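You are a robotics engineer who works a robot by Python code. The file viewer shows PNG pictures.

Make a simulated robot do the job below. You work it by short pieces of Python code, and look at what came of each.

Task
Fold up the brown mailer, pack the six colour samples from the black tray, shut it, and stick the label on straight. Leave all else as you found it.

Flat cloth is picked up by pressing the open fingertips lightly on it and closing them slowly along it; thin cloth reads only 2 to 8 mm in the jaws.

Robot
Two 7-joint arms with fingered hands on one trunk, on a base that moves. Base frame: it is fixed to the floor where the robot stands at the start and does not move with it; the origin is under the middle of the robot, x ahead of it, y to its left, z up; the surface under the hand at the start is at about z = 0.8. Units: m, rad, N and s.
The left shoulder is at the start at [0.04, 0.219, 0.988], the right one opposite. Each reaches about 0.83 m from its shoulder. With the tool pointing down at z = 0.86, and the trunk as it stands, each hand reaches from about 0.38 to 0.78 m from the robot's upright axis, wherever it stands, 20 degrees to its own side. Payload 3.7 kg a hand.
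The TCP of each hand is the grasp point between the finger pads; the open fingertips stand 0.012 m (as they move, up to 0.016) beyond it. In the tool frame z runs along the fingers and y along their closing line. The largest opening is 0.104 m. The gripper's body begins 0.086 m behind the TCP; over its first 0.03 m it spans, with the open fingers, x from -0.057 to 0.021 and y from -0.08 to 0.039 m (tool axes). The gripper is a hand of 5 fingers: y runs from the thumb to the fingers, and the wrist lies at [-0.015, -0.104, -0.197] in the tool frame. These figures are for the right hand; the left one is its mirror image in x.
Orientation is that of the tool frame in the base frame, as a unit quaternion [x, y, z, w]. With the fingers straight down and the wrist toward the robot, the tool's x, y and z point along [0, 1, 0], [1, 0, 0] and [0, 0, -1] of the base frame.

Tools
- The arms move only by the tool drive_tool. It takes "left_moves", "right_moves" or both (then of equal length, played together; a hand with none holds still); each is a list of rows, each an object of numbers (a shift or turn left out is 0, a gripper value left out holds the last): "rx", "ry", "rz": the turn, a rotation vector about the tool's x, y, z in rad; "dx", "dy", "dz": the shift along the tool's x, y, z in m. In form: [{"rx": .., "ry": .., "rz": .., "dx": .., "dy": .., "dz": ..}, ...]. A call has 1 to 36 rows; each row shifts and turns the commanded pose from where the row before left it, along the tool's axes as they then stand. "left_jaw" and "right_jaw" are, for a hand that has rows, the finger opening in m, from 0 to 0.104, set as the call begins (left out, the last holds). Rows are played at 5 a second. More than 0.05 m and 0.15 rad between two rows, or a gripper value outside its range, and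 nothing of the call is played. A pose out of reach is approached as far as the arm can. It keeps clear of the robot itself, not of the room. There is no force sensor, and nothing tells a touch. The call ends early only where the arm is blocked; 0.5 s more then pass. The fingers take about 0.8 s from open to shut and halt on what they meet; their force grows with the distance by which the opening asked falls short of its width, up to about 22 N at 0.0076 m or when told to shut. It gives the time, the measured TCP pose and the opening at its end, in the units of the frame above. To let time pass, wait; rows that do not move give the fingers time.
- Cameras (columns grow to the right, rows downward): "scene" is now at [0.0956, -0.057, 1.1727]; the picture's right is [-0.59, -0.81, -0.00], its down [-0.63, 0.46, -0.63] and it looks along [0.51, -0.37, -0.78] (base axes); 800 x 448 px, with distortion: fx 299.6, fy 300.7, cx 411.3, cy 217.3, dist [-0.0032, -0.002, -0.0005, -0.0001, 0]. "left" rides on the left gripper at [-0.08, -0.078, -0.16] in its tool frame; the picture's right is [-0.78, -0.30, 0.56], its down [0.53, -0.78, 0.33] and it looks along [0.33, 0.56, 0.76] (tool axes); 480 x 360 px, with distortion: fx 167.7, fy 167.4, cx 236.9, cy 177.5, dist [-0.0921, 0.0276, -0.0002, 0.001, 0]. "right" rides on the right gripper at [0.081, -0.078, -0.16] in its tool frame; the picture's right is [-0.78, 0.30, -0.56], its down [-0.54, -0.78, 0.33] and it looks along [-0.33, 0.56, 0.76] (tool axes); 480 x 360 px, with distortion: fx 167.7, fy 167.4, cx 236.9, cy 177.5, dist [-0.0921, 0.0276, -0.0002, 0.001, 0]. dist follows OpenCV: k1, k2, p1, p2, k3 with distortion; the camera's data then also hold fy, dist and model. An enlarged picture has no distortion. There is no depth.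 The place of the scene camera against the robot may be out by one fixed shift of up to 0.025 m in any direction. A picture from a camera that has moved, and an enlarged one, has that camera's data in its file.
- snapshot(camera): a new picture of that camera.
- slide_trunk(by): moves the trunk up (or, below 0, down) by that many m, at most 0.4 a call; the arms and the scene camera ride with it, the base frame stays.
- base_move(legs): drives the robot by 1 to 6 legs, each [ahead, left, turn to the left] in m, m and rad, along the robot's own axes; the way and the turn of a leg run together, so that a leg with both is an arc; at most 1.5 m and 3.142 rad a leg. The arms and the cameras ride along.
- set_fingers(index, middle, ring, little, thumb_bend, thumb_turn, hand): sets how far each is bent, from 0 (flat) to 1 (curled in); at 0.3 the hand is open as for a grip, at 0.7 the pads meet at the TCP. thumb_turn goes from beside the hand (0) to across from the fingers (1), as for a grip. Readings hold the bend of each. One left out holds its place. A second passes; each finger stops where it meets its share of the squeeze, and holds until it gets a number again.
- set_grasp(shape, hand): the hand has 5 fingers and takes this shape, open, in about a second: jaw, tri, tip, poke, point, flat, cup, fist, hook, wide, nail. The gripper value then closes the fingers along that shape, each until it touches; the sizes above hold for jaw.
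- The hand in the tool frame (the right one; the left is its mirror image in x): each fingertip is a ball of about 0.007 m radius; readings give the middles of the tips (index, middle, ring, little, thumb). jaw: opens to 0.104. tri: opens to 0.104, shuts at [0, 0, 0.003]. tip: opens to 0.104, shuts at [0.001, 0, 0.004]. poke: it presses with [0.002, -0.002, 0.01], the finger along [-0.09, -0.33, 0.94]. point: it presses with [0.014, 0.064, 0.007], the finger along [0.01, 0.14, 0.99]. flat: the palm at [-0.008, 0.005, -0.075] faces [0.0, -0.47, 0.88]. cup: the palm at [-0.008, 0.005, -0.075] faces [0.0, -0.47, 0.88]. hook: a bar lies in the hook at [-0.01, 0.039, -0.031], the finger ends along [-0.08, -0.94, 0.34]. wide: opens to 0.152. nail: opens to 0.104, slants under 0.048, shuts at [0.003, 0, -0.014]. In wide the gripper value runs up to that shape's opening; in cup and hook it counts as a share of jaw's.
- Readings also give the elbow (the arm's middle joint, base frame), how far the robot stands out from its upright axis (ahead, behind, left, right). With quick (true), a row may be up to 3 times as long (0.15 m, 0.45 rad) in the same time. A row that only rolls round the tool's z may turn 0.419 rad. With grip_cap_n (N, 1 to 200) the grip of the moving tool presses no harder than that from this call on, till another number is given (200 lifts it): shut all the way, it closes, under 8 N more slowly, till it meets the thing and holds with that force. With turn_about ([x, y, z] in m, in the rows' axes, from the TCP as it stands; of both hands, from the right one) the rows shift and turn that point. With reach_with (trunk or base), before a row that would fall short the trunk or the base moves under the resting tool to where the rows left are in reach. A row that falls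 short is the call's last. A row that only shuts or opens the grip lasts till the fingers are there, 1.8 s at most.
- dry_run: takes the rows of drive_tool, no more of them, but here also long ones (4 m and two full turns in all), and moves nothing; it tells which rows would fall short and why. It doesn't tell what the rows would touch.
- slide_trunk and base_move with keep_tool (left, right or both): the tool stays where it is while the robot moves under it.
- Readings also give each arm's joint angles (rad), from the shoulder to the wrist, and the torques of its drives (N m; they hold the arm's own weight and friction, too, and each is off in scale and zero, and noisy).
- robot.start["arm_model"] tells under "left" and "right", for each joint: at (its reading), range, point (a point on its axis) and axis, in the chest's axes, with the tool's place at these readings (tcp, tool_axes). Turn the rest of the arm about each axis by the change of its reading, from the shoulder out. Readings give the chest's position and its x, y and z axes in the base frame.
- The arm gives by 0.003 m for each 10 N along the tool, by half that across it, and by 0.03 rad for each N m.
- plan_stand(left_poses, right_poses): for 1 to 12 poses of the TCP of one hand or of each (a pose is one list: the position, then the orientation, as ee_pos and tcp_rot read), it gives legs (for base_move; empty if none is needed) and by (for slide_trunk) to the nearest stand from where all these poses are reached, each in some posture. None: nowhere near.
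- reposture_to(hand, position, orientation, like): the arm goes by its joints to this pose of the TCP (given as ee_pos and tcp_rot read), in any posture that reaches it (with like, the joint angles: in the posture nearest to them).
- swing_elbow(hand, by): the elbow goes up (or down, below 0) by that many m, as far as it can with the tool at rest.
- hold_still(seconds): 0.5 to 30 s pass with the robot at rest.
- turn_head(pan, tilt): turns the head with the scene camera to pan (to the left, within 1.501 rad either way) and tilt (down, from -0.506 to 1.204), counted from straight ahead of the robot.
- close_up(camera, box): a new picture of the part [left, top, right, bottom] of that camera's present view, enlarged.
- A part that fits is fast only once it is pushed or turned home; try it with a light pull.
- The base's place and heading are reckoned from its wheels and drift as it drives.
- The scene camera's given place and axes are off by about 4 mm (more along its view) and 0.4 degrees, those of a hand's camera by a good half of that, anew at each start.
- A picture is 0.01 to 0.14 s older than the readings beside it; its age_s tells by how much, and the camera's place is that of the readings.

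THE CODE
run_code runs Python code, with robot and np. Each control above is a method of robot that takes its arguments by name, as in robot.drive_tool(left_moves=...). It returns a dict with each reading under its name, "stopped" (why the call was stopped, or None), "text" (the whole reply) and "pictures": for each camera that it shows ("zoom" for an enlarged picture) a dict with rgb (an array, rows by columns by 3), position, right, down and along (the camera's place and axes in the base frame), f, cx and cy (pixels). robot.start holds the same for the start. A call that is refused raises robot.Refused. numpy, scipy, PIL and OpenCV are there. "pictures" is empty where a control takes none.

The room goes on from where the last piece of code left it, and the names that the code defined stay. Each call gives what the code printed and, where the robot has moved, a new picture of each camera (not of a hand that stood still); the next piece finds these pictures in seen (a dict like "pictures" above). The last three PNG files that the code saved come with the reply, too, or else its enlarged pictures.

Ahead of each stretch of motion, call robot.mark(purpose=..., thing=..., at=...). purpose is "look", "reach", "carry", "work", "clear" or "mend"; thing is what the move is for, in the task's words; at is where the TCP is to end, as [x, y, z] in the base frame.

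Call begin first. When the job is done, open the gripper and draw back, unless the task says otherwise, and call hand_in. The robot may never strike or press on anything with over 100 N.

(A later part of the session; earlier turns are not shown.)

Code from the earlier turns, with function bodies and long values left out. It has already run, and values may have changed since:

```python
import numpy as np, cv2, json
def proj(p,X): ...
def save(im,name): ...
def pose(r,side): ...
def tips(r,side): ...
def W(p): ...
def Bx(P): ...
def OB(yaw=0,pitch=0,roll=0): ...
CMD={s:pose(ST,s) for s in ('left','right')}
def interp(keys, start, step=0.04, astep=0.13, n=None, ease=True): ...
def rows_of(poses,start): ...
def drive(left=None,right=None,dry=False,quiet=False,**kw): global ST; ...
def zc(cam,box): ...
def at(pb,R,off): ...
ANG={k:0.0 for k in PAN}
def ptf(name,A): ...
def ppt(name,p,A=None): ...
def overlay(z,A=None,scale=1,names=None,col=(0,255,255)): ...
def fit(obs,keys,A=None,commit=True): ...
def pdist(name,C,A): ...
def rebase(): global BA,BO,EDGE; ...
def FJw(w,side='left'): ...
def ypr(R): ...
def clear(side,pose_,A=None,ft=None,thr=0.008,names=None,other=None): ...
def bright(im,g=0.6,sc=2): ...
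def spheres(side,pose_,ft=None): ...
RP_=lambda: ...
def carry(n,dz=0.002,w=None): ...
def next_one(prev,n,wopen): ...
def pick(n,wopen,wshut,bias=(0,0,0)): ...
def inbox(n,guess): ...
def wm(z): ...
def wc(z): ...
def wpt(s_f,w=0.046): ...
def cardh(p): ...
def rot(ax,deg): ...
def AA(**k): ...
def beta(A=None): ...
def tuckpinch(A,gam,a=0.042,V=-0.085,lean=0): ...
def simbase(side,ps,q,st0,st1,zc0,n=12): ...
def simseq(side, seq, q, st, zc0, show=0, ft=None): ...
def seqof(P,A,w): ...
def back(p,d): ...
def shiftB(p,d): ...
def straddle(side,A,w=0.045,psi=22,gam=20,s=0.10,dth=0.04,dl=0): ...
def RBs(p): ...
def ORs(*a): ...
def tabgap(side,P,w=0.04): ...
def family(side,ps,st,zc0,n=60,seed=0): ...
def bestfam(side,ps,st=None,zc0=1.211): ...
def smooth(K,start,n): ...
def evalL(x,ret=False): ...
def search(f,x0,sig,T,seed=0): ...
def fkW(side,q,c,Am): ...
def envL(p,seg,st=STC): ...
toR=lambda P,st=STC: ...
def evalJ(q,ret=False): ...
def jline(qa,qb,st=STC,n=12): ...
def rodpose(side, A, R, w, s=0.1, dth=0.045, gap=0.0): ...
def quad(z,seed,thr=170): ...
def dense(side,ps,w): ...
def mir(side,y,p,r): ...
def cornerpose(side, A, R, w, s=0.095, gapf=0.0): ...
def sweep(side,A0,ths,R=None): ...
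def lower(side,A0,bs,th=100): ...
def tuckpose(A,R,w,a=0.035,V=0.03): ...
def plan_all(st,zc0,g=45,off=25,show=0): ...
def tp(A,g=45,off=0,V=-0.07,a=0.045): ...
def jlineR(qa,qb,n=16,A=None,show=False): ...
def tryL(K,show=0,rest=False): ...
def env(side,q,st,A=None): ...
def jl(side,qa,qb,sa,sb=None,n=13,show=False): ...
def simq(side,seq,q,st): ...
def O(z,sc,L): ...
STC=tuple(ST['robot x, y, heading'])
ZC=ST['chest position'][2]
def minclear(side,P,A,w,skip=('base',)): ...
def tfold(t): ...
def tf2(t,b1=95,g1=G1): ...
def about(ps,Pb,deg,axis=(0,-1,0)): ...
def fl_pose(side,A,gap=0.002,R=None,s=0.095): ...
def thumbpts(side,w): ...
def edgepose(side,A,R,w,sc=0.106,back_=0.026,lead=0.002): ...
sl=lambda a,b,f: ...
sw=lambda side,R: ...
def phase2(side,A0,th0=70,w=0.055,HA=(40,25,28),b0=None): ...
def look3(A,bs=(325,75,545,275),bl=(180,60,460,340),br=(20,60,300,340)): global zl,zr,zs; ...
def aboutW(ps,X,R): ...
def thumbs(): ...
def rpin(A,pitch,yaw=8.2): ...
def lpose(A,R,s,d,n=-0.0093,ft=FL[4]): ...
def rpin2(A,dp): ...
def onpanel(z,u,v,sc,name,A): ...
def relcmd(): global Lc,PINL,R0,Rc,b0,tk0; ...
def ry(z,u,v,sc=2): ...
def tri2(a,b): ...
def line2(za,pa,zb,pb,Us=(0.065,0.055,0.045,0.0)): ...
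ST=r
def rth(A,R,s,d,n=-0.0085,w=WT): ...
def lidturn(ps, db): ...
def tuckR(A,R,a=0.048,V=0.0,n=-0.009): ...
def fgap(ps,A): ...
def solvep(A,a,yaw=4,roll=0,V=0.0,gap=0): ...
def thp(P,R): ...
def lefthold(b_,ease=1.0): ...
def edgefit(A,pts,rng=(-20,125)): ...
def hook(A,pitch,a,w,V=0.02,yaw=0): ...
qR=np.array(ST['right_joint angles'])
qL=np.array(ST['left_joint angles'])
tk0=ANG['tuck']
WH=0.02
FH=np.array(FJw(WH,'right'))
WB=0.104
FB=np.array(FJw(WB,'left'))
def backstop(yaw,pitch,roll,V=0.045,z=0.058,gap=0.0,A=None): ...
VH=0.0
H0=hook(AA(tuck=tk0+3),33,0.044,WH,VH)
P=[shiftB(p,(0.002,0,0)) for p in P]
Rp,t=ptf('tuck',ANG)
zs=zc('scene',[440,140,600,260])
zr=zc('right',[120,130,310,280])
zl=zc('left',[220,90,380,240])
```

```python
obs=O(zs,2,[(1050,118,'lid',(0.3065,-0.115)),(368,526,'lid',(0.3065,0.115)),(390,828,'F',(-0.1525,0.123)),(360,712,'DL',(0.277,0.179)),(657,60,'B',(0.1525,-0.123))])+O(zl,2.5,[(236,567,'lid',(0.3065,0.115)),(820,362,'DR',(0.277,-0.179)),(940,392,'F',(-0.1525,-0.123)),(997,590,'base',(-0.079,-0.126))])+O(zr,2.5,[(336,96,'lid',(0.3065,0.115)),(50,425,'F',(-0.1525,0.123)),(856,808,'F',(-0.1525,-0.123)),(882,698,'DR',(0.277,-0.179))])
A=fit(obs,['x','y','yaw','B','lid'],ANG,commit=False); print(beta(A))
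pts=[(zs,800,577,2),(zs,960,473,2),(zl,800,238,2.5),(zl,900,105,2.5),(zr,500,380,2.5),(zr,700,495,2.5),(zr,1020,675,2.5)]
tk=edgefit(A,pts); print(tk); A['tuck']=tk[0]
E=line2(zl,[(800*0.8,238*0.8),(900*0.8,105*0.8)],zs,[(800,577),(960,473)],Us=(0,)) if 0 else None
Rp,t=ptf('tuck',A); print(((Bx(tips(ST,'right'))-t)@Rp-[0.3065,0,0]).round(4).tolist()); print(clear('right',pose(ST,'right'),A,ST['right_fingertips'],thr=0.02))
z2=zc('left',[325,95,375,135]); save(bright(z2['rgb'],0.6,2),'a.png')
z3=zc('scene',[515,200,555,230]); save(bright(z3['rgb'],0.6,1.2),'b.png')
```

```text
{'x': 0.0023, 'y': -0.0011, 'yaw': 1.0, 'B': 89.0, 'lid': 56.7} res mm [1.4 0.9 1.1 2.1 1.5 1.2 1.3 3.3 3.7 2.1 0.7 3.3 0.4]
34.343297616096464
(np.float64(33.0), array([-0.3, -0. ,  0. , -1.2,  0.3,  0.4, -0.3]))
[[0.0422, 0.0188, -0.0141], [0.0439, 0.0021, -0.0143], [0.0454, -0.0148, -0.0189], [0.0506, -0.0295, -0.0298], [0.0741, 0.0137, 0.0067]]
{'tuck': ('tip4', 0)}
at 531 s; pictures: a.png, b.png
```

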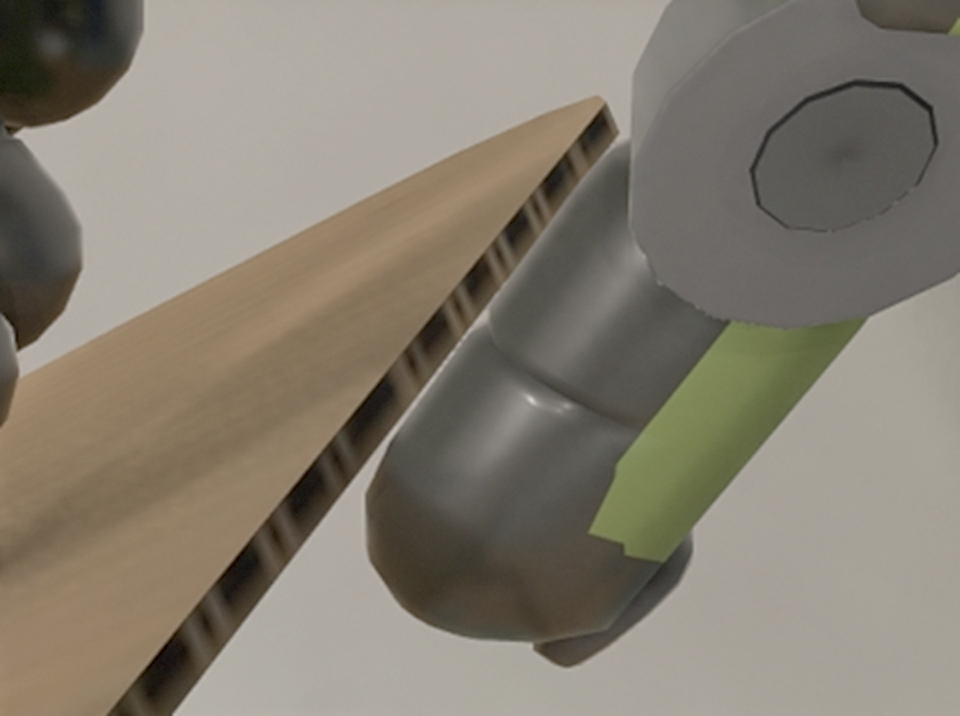

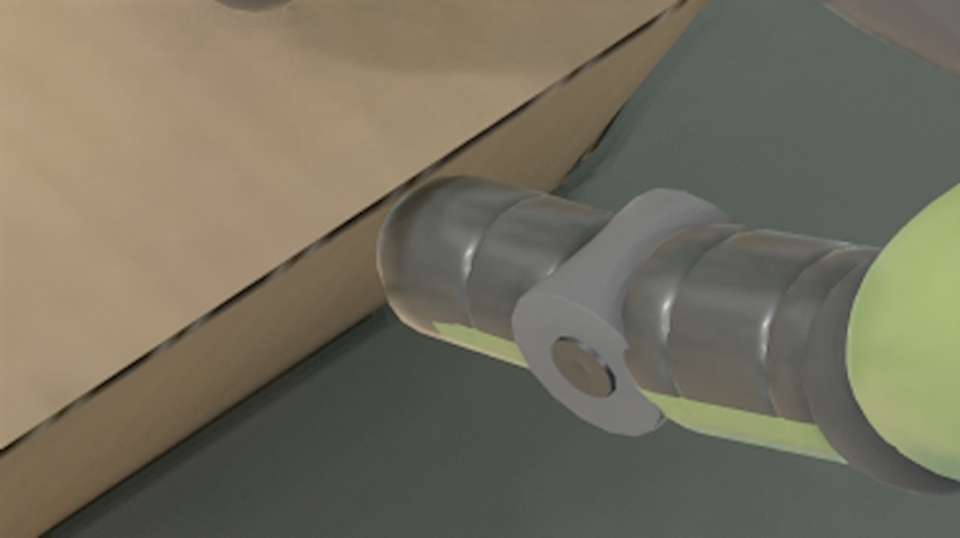

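```python
ANG.update(A); rebase(); b0=beta(); tk0=ANG['tuck']
qR=np.array(ST['right_joint angles']); qL=np.array(ST['left_joint angles'])
BS=backstop(-70,14,-8,V=0.038,gap=0.0003); pl0=CMD['left']; print(ypr(pl0[1]),Bx(pl0[0]),Bx(BS[0]))
def lk(P,R): return (W(P),R)
bs=Bx(BS[0]); c0=Bx(pl0[0])
K=[lk(c0+(0.008,0.012,0.014),sl(pl0[1],BS[1],0.2)),lk((0.045,0.115,0.135),sl(pl0[1],BS[1],0.6)),lk(bs+(0.011,0.004,0.045),sl(pl0[1],BS[1],0.95)),lk(bs+(0.009,0.001,0.006),BS[1]),BS]
PL_=smooth(K,pl0,11)
FH=np.array(ST['right_fingertips']); 
def hook(A,pitch,a,V=0.002,yaw=0,n=-0.0078): return at(ppt('tuck',(0.3065+a,V,n),A),OB(yaw,pitch,0),FH[1])
H1=hook(AA(tuck=38),33,0.0435); PR_=[shiftB(p,(0.0015,0,0)) for p in interp([H1],shiftB(CMD['right'],(-0.0015,0,0)),n=3)]
print(ypr(CMD['right'][1]),Bx(CMD['right'][0]),Bx(PR_[-1][0]),clear('right',H1,AA(tuck=38),FH),(lambda D:(pdist('tuck',D['th'][0],AA(tuck=38))-D['th'][1]).min())(dense('right',H1,0.023)))
for p in PL_: print(Bx(p[0]).round(3),clear('left',p,AA(beta=37),FB,thr=0.01,other=spheres('right',H1,FH)))
print(simseq('left',seqof(PL_,ANG,WB),qL,STC,ZC))
```

```text
frame [ 0.4582 -0.395   0.8   ] 29.637658095365737 edge -0.12888628565717072
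[-56.9  45.8  -7. ] [-0.0081  0.1058  0.1304] [0.0756 0.0942 0.0498]
[-1. 33.  0.] [-0.1047  0.014   0.1729] [-0.1052  0.013   0.1629] {'tuck': ('tip0', 0)} 0.00277715954042812
[-0.006  0.11   0.135] {}
[-0.001  0.117  0.143] {}
[0.007 0.12  0.146] {}
[0.02  0.121 0.144] {}
[0.036 0.118 0.139] {}
[0.052 0.113 0.132] {}
[0.068 0.106 0.122] {}
[0.081 0.1   0.107] {}
[0.09  0.097 0.083] {}
[0.086 0.095 0.057] {}
[0.076 0.094 0.05 ] {'B': ('f0', 0), 'lid': ('f0', 0)}
(array([ 0.7285,  0.4285, -1.1069,  1.657 ,  0.5201, -0.7958,  0.5743]), 'err 0.0000 marg 0.36 card 0.068 cab 0.477 lid 0.120 table 0.061 sw 0.33 dq 0.18')
at 531 s; pictures: none, as the robot has not moved
```

```python
H1=hook(AA(tuck=38),33,0.042); PR_=[shiftB(p,(0.0015,0,0)) for p in interp([H1],shiftB(CMD['right'],(-0.0015,0,0)),n=2)]
robot.mark(purpose='mend',thing='back wall of the mailer, as a stop',at=BS[0].round(4).tolist())
r=drive(left=PL_,right=PR_,left_jaw=WB)
look3(AA(tuck=40,beta=35),bs=(400,110,600,290),bl=(180,60,480,340),br=(40,90,340,340))
```

```text
t 534.5
left tcp [0.0745 0.0957 0.0506] meas-cmd mm [-1.2  1.5  0.8] rot [-0.003  0.001  0.001] w 0.0969 elbow [0.058 0.544 0.2  ] q [ 0.72  0.43 -1.09  1.67  0.51 -0.8   0.57]
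   tips [[0.0901, 0.041, 0.0632], [0.1062, 0.045, 0.0592], [0.1226, 0.052, 0.0613], [0.1359, 0.0645, 0.076], [0.0528, 0.1496, 0.0351]]
right tcp [-0.1051  0.0137  0.1629] meas-cmd mm [-1.4  0.7 -0.1] rot [-0.006 -0.003 -0.002] w 0.0199 elbow [-0.585 -0.057  0.322] q [-0.06  1.3  -0.43  2.35  0.16 -0.34  0.93]
   tips [[-0.0878, 0.0195, 0.1686], [-0.0889, 0.0016, 0.1694], [-0.0904, -0.0142, 0.1733], [-0.095, -0.029, 0.1843], [-0.1179, 0.014, 0.1503]]
at 535 s; pictures: scene, right, left, a.png, b.png, c.png
```

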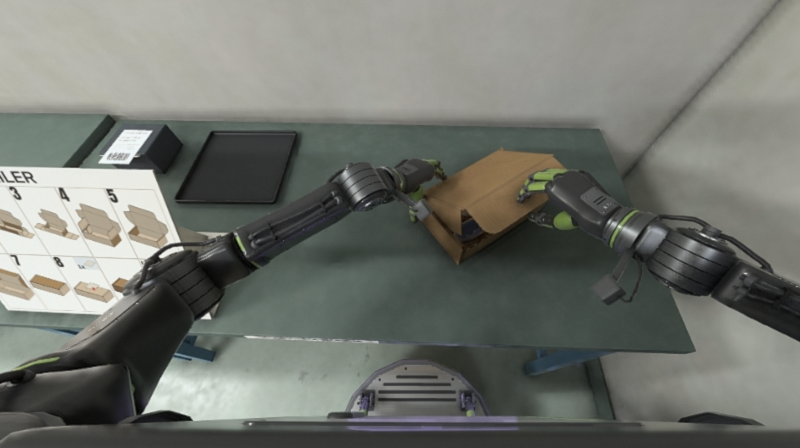

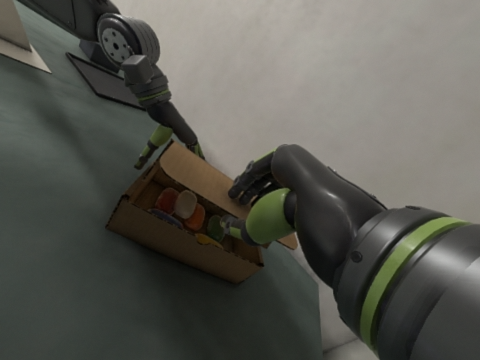

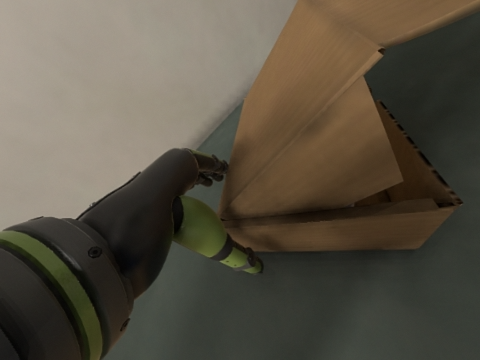

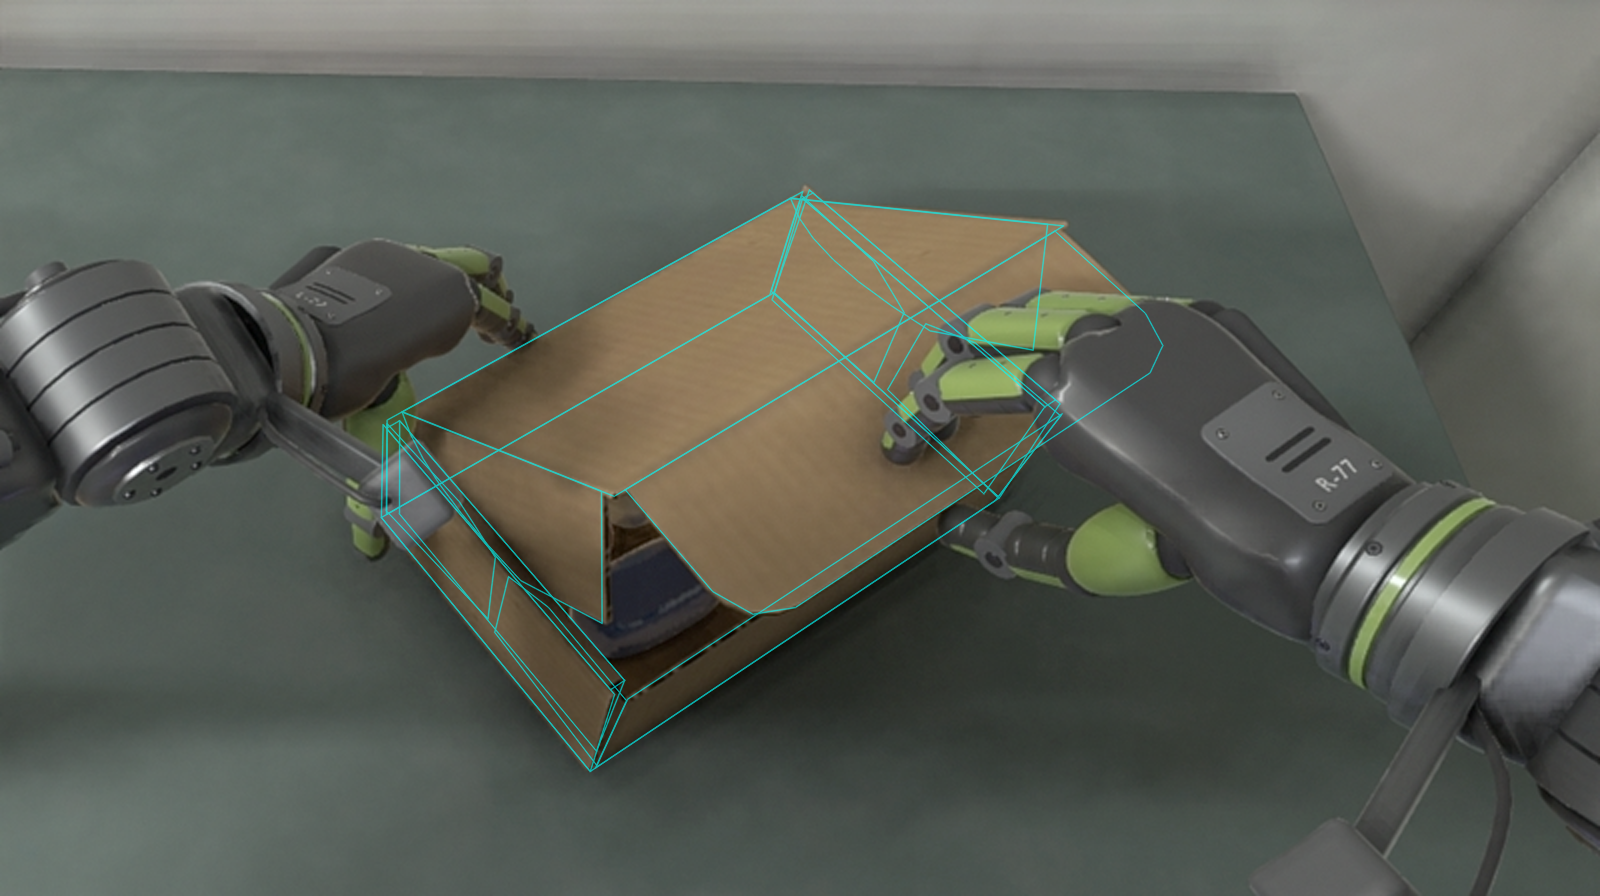

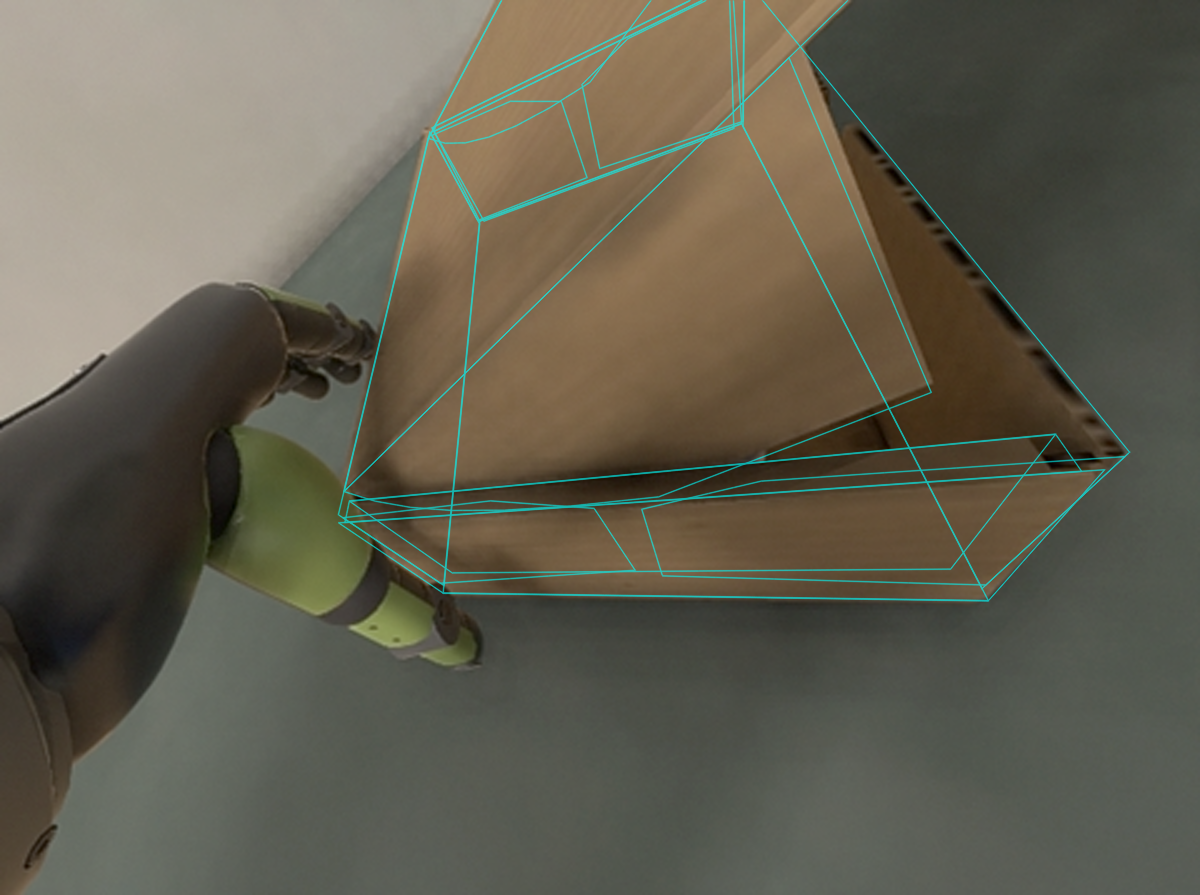

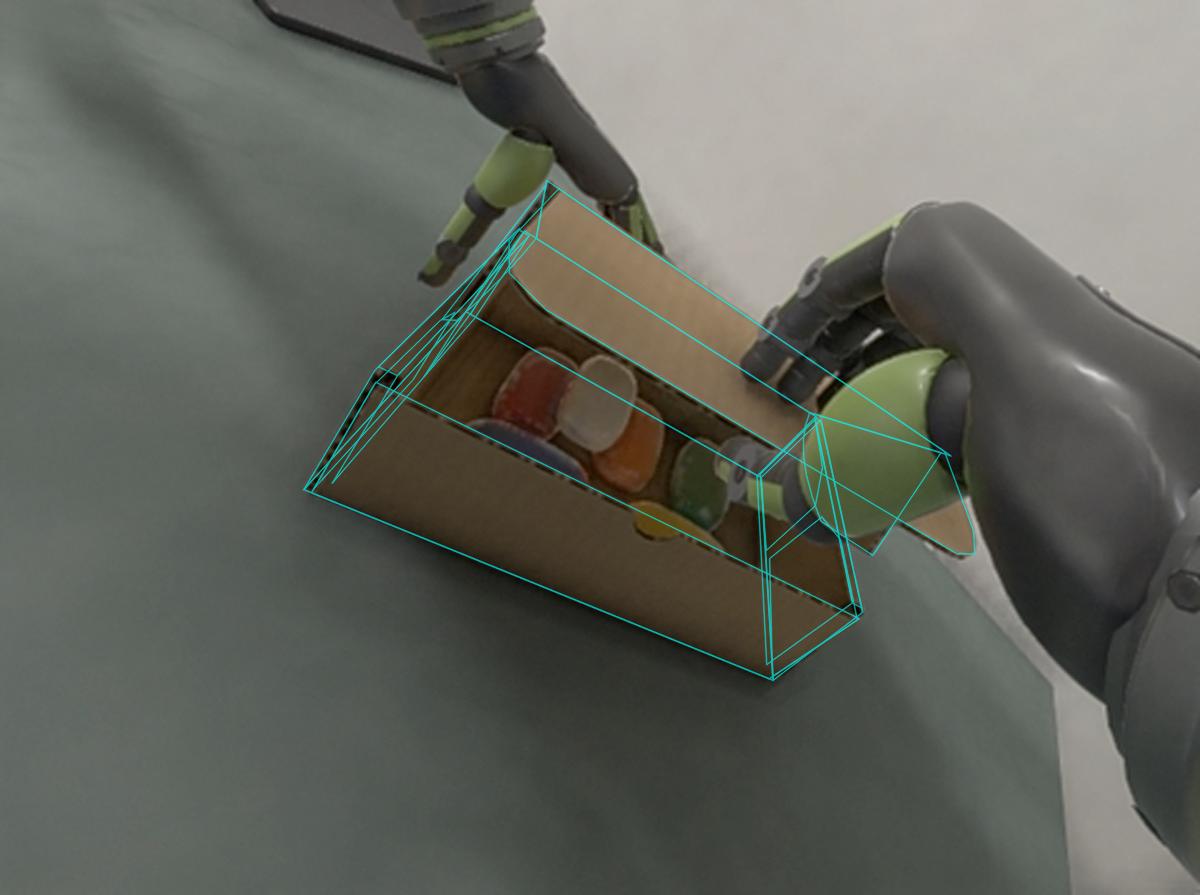

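```python
ANG.update(AA(tuck=40,beta=35)); FH=np.array(ST['right_fingertips']); qR=np.array(ST['right_joint angles']); print(FH.tolist(),ST['right_elbow'])
Rp,t=ptf('tuck',ANG); print(((Bx(tips(ST,'right'))-t)@Rp-[0.3065,0,0]).round(4).tolist())
SR=[]
for tk,b_,p,a in ((44,35,36.5,0.042),(51,35,43,0.042),(58,35,50,0.042),(65,34.8,55,0.042),(72,34.5,58,0.042),(79,34.2,58.5,0.042),(86,34,57.5,0.0415),(93,33.7,55.5,0.041),(99,33.4,53,0.0405),(103,33.2,51,0.040),(105,33,50,0.040)):
    A_=AA(beta=b_,tuck=tk); pp=hook(A_,p,a); SR.append((shiftB(pp,(0.0015,0,0)),A_,WH)); C,r_,nm=spheres('right',pp,FH); i0=nm.index('th')
    print(tk,b_,'psi',round(p+b_-tk),'thumb gap %.1f'%((pdist('tuck',C[i0:i0+7],A_)-r_[i0:i0+7]).min()*1000),clear('right',pp,A_,FH,thr=0.012,other=spheres('left',pose(ST,'left'))))
print(simseq('right',SR,qR,STC,ZC,2))
```

```text
[[0.0058, 0.0176, 0.0047], [-0.0121, 0.0171, 0.0035], [-0.0279, 0.018, -0.0005], [-0.0428, 0.0201, -0.0122], [0.0004, -0.0176, 0.0035]] [-0.0215, -0.7339, 1.1219]
[[0.0415, 0.0195, -0.0071], [0.0425, 0.0016, -0.008], [0.0436, -0.0142, -0.0121], [0.0473, -0.029, -0.0235], [0.0731, 0.014, 0.0084]]
44 35 psi 28 thumb gap 0.8 {'tuck': ('tip0', -1)}
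51 35 psi 27 thumb gap 0.6 {'tuck': ('tip0', -1)}
58 35 psi 27 thumb gap 0.6 {'tuck': ('tip0', -1)}
65 34.8 psi 25 thumb gap 0.0 {'tuck': ('tip0', -1)}
72 34.5 psi 20 thumb gap -0.8 {'tuck': ('tip0', -1)}
79 34.2 psi 14 thumb gap -0.8 {'tuck': ('tip0', -1)}
86 34 psi 6 thumb gap 0.6 {'tuck': ('tip0', -1)}
93 33.7 psi -4 thumb gap 4.0 {'tuck': ('tip0', -1)}
99 33.4 psi -13 thumb gap 7.8 {'tuck': ('tip0', -1)}
103 33.2 psi -19 thumb gap 10.7 {'tuck': ('tip0', -1)}
105 33 psi -22 thumb gap 12.3 {'tuck': ('tip0', -1)}
0 e0.000 m0.20 card0.575 cab0.165 lid0.171 tab0.210 sw0.28 dq0.11 el [-0.03 -0.73  1.11] [-0.17  1.24 -0.35  2.31  0.05 -0.26  0.96]
2 e0.000 m0.34 card0.576 cab0.120 lid0.171 tab0.147 sw0.32 dq0.17 el [-0.08 -0.68  1.03] [-0.38  0.92 -0.16  2.18 -0.18  0.05  0.92]
4 e0.000 m0.46 card0.576 cab0.100 lid0.173 tab0.103 sw0.35 dq0.09 el [-0.1  -0.63  0.99] [-0.39  0.73 -0.13  2.05 -0.24  0.27  0.84]
6 e0.000 m0.49 card0.574 cab0.105 lid0.179 tab0.095 sw0.36 dq0.02 el [-0.09 -0.63  0.99] [-0.37  0.72 -0.15  2.02 -0.25  0.27  0.84]
8 e0.000 m0.47 card0.571 cab0.121 lid0.188 tab0.107 sw0.35 dq0.06 el [-0.08 -0.65  1.  ] [-0.32  0.79 -0.22  2.04 -0.25  0.16  0.87]
10 e0.000 m0.45 card0.570 cab0.133 lid0.192 tab0.116 sw0.35 dq0.02 el [-0.07 -0.66  1.01] [-0.28  0.84 -0.27  2.06 -0.24  0.08  0.9 ]
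(array([-0.283 ,  0.8429, -0.2665,  2.064 , -0.2361,  0.0811,  0.902 ]), 'err 0.0002 marg 0.20 card 0.570 cab 0.100 lid 0.171 table 0.095 sw 0.28 dq 0.17')
at 535 s; pictures: none, as the robot has not moved
```

```python
robot.mark(purpose='work',thing='front tuck of the mailer lid',at=SR[-1][0][0].round(4).tolist())
r=drive(right=[s[0] for s in SR[:5]])
look3(SR[4][1],bs=(400,110,600,290),bl=(240,0,480,270),br=(40,90,340,340))
```

```text
t 536.1
right tcp [-0.0975  0.0142  0.134 ] meas-cmd mm [-2.3  0.1  2. ] rot [-0.005 -0.004 -0.003] w 0.0188 elbow [-0.602  0.065  0.191] q [-0.4   0.73 -0.12  2.06 -0.2   0.26  0.79]
   tips [[-0.0842, 0.02, 0.1465], [-0.086, 0.0029, 0.1462], [-0.0885, -0.0136, 0.1497], [-0.0974, -0.0285, 0.1577], [-0.1052, 0.0142, 0.1164]]
at 536 s; pictures: scene, right, a.png, b.png, c.png
```

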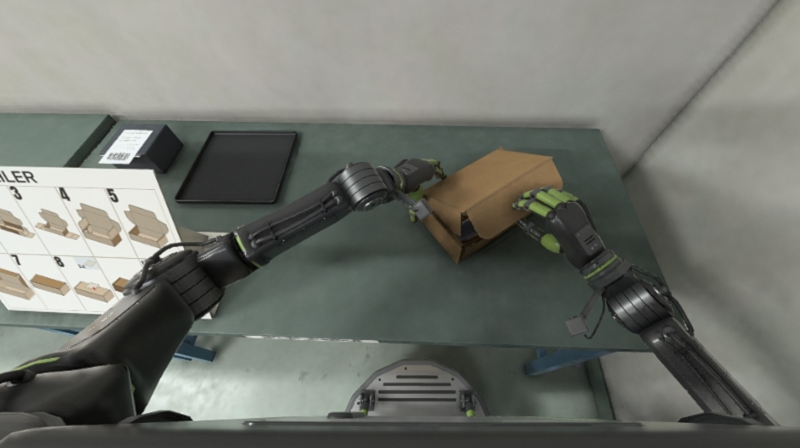

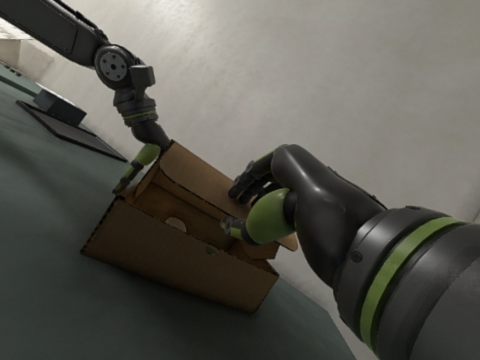

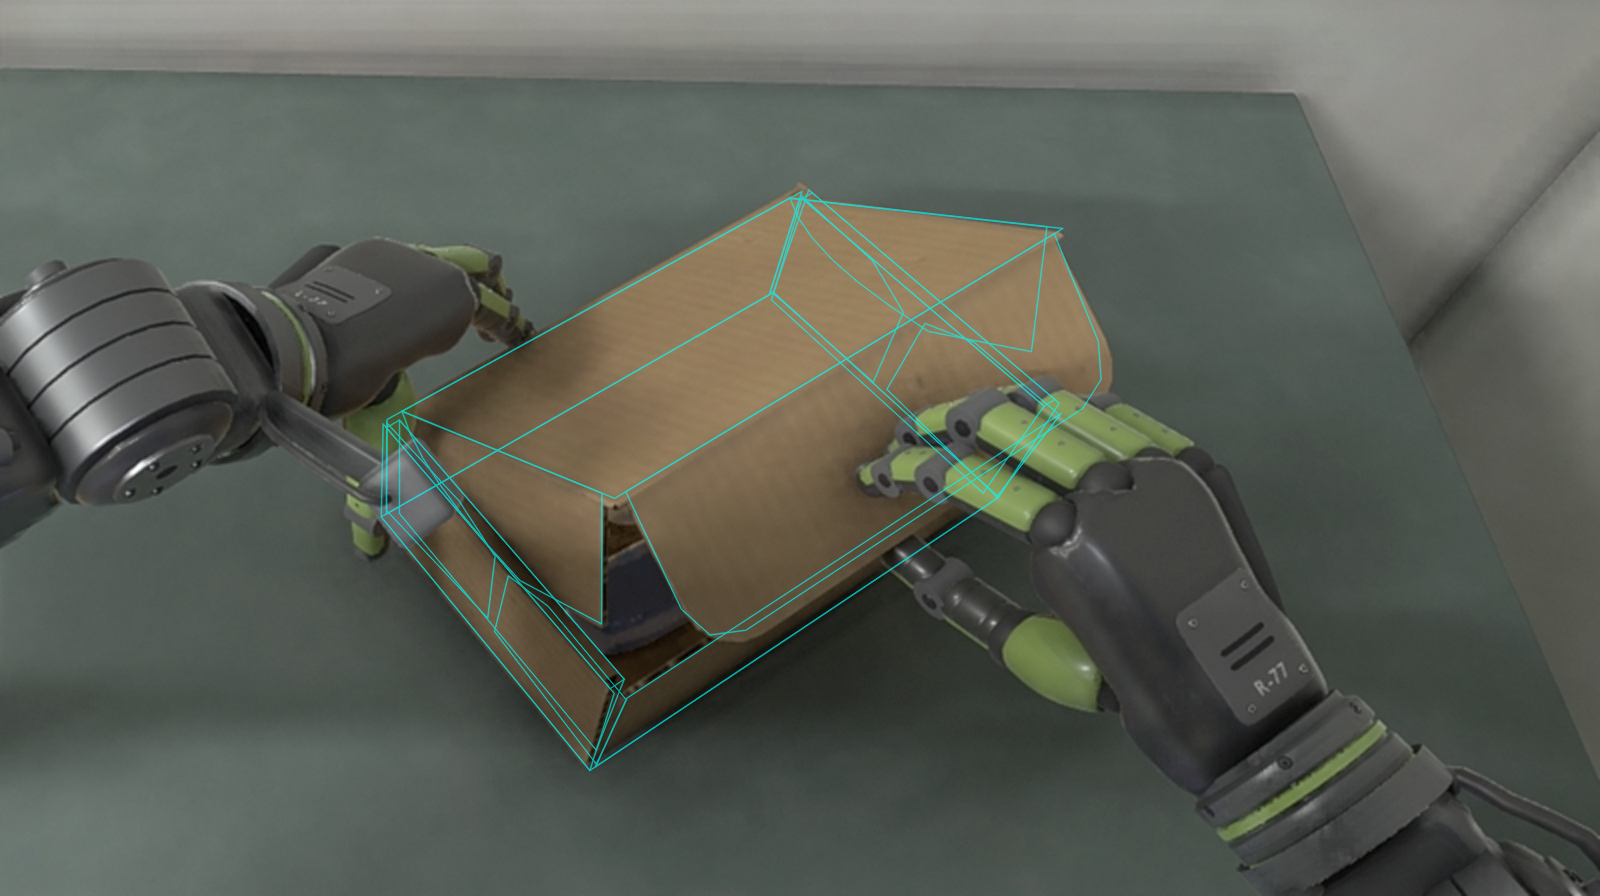

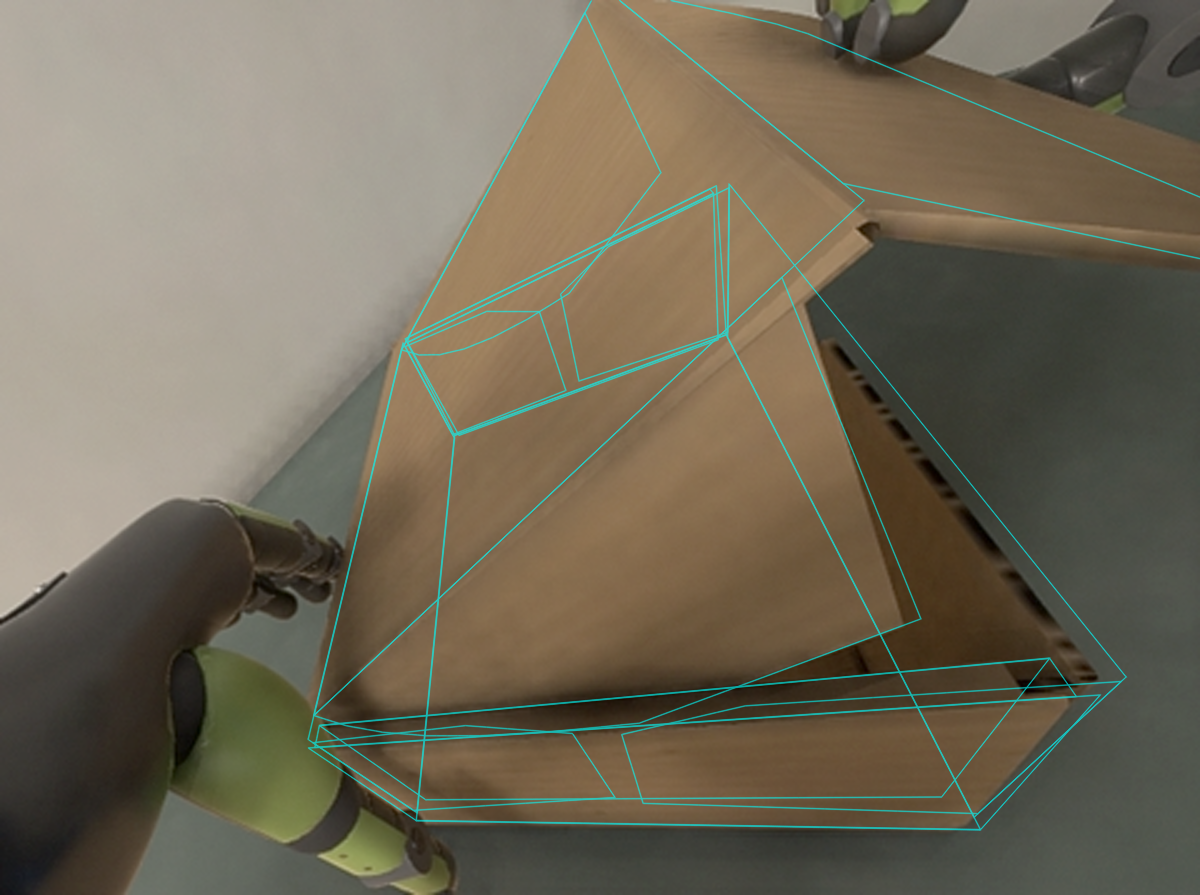

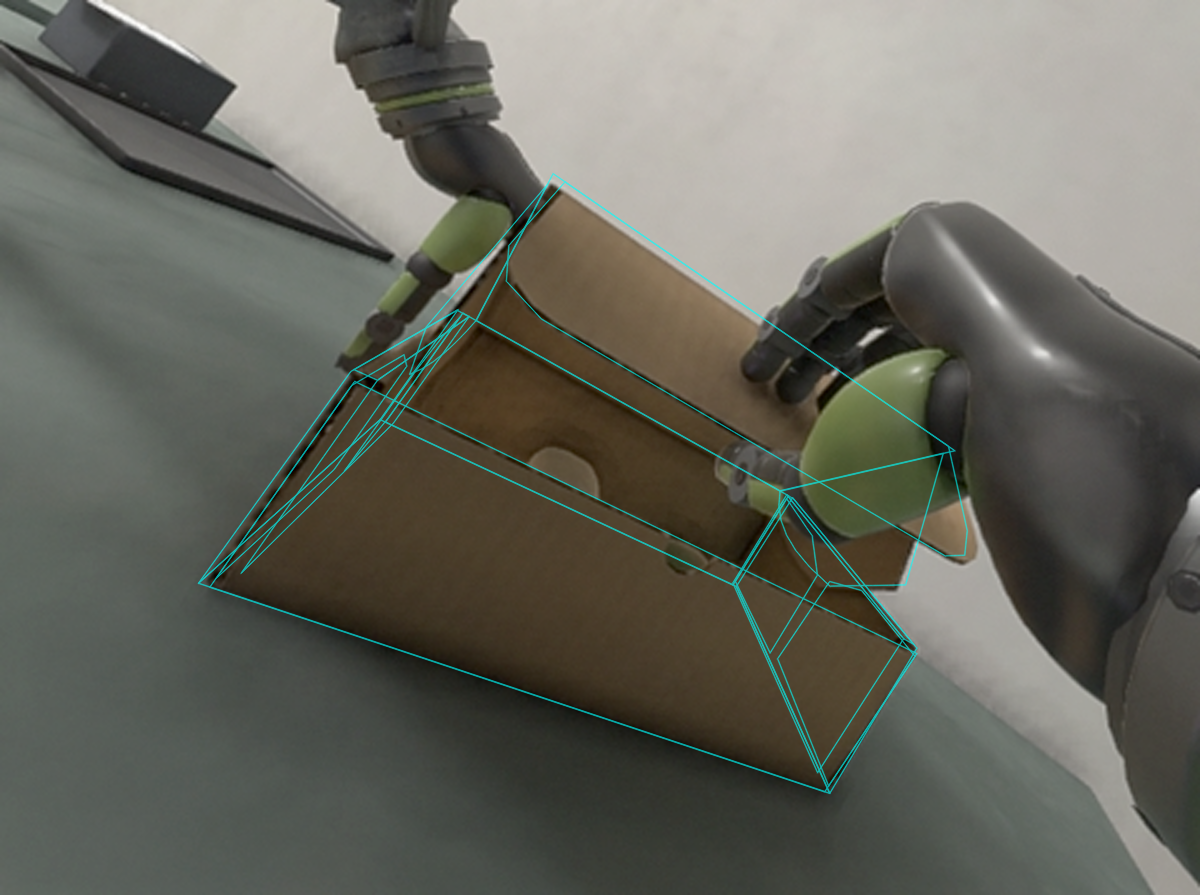

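```python
obs=O(zs,2,[(1063,235,'lid',(0.3065,-0.115)),(613,510,'lid',(0.3065,0.115)),(620,697,'F',(-0.1525,0.123)),(592,767,'base',(-0.079,0.126)),(801,185,'B',(0.1525,-0.123))])+O(zl,2.5,[(872,240,'lid',(0.3065,0.115)),(902,626,'DL',(0.277,0.179)),(1093,684,'F',(-0.1525,0.123)),(972,828,'base',(-0.079,0.126)),(394,347,'B',(0.1525,-0.123))])+O(zr,2.5,[(553,186,'lid',(0.3065,0.115)),(357,384,'F',(-0.1525,0.123)),(911,652,'F',(-0.1525,-0.123)),(897,589,'DR',(0.277,-0.179)),(208,587,'base',(-0.079,0.126)),(827,792,'base',(-0.079,-0.126))])
A=fit(obs,['x','y','yaw','B','F','lid','DR'],SR[4][1],commit=False); print(beta(A))
tk=edgefit(A,[(zs,800,603,2),(zs,930,524,2),(zr,600,358,2.5),(zr,700,413,2.5),(zl,1100,112,2.5)]); print(tk); A['tuck']=tk[0]
ANG.update(A); rebase(); b0=beta(); tk0=ANG['tuck']; FH=np.array(ST['right_fingertips'])
Rp,t=ptf('tuck',ANG); print(((Bx(tips(ST,'right'))-t)@Rp-[0.3065,0,0]).round(4).tolist()); print(((Bx(CMD['right'][0]+FH@CMD['right'][1].T)-t)@Rp-[0.3065,0,0]).round(4).tolist(),ypr(CMD['right'][1]))
print(Bx(tips(ST,'left'))[0],ppt('lid',(0.1525,0)),ppt('F',(-0.1525,0)))
```

```text
{'x': 0.0013, 'y': -0.0005, 'yaw': 0.3, 'B': 88.0, 'F': 87.9, 'lid': 59.5, 'DR': 84.9} res mm [1.4 1.8 2.6 0.9 1.9 0.4 1.  2.  0.8 2.7 2.  1.3 1.9 0.5 1.9 1.2]
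32.50444721786849
(np.float64(65.0), array([-1. ,  1.4,  0.9,  0.1,  1.3]))
frame [ 0.4596 -0.3948  0.8   ] 29.892915305029398 edge -0.13019438047785878
[[0.0384, 0.021, -0.009], [0.0401, 0.0039, -0.0098], [0.0404, -0.0127, -0.0141], [0.0436, -0.0275, -0.0257], [0.0722, 0.0152, 0.005]]
[[0.0375, 0.0208, -0.006], [0.0392, 0.0037, -0.0067], [0.0395, -0.0129, -0.0109], [0.0427, -0.0277, -0.0224], [0.0714, 0.0152, 0.0079]] [-0.3 58.   0. ]
[0.0902 0.0402 0.0634] [0.0816 0.     0.0767] [-0.0817  0.      0.0767]
at 536 s; pictures: none, as the robot has not moved
```

```python
SR=[]
for tk,b_,p,a,n in ((69,32.5,58.5,0.039,-0.0065),(76,32.5,58.5,0.039,-0.006),(83,32.4,57.5,0.039,-0.0057),(90,32.2,55.5,0.0387,-0.0054),(97,32,53,0.0383,-0.0052),(102,31.7,51,0.038,-0.005),(105,31.5,50,0.038,-0.005)):
    A_=AA(beta=b_,tuck=tk); pp=hook(A_,p,a,V=0.0037,n=n); SR.append((pp,A_,WH))
print(simseq('right',SR,np.array(ST['right_joint angles']),STC,ZC))
robot.mark(purpose='work',thing='front tuck of the mailer lid',at=SR[-1][0][0].round(4).tolist())
r=drive(right=[s[0] for s in SR])
look3(SR[-1][1],bs=(400,110,600,290),bl=(240,0,480,270),br=(40,90,340,340))
```

```text
(array([-0.2527,  0.8426, -0.294 ,  2.0454, -0.1967,  0.0819,  0.865 ]), 'err 0.0002 marg 0.47 card 0.568 cab 0.102 lid 0.170 table 0.094 sw 0.35 dq 0.06')
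t 538.1
right tcp [-0.0813  0.0135  0.1124] meas-cmd mm [-2.8 -1.5  0.6] rot [-0.001 -0.006  0.002] w 0.0189 elbow [-0.59   0.033  0.204] q [-0.27  0.84 -0.28  2.06 -0.19  0.09  0.85]
   tips [[-0.0679, 0.019, 0.1224], [-0.068, 0.002, 0.1225], [-0.0701, -0.0143, 0.1266], [-0.0777, -0.0292, 0.1357], [-0.0903, 0.0131, 0.0971]]
at 538 s; pictures: scene, right, a.png, b.png, c.png
```

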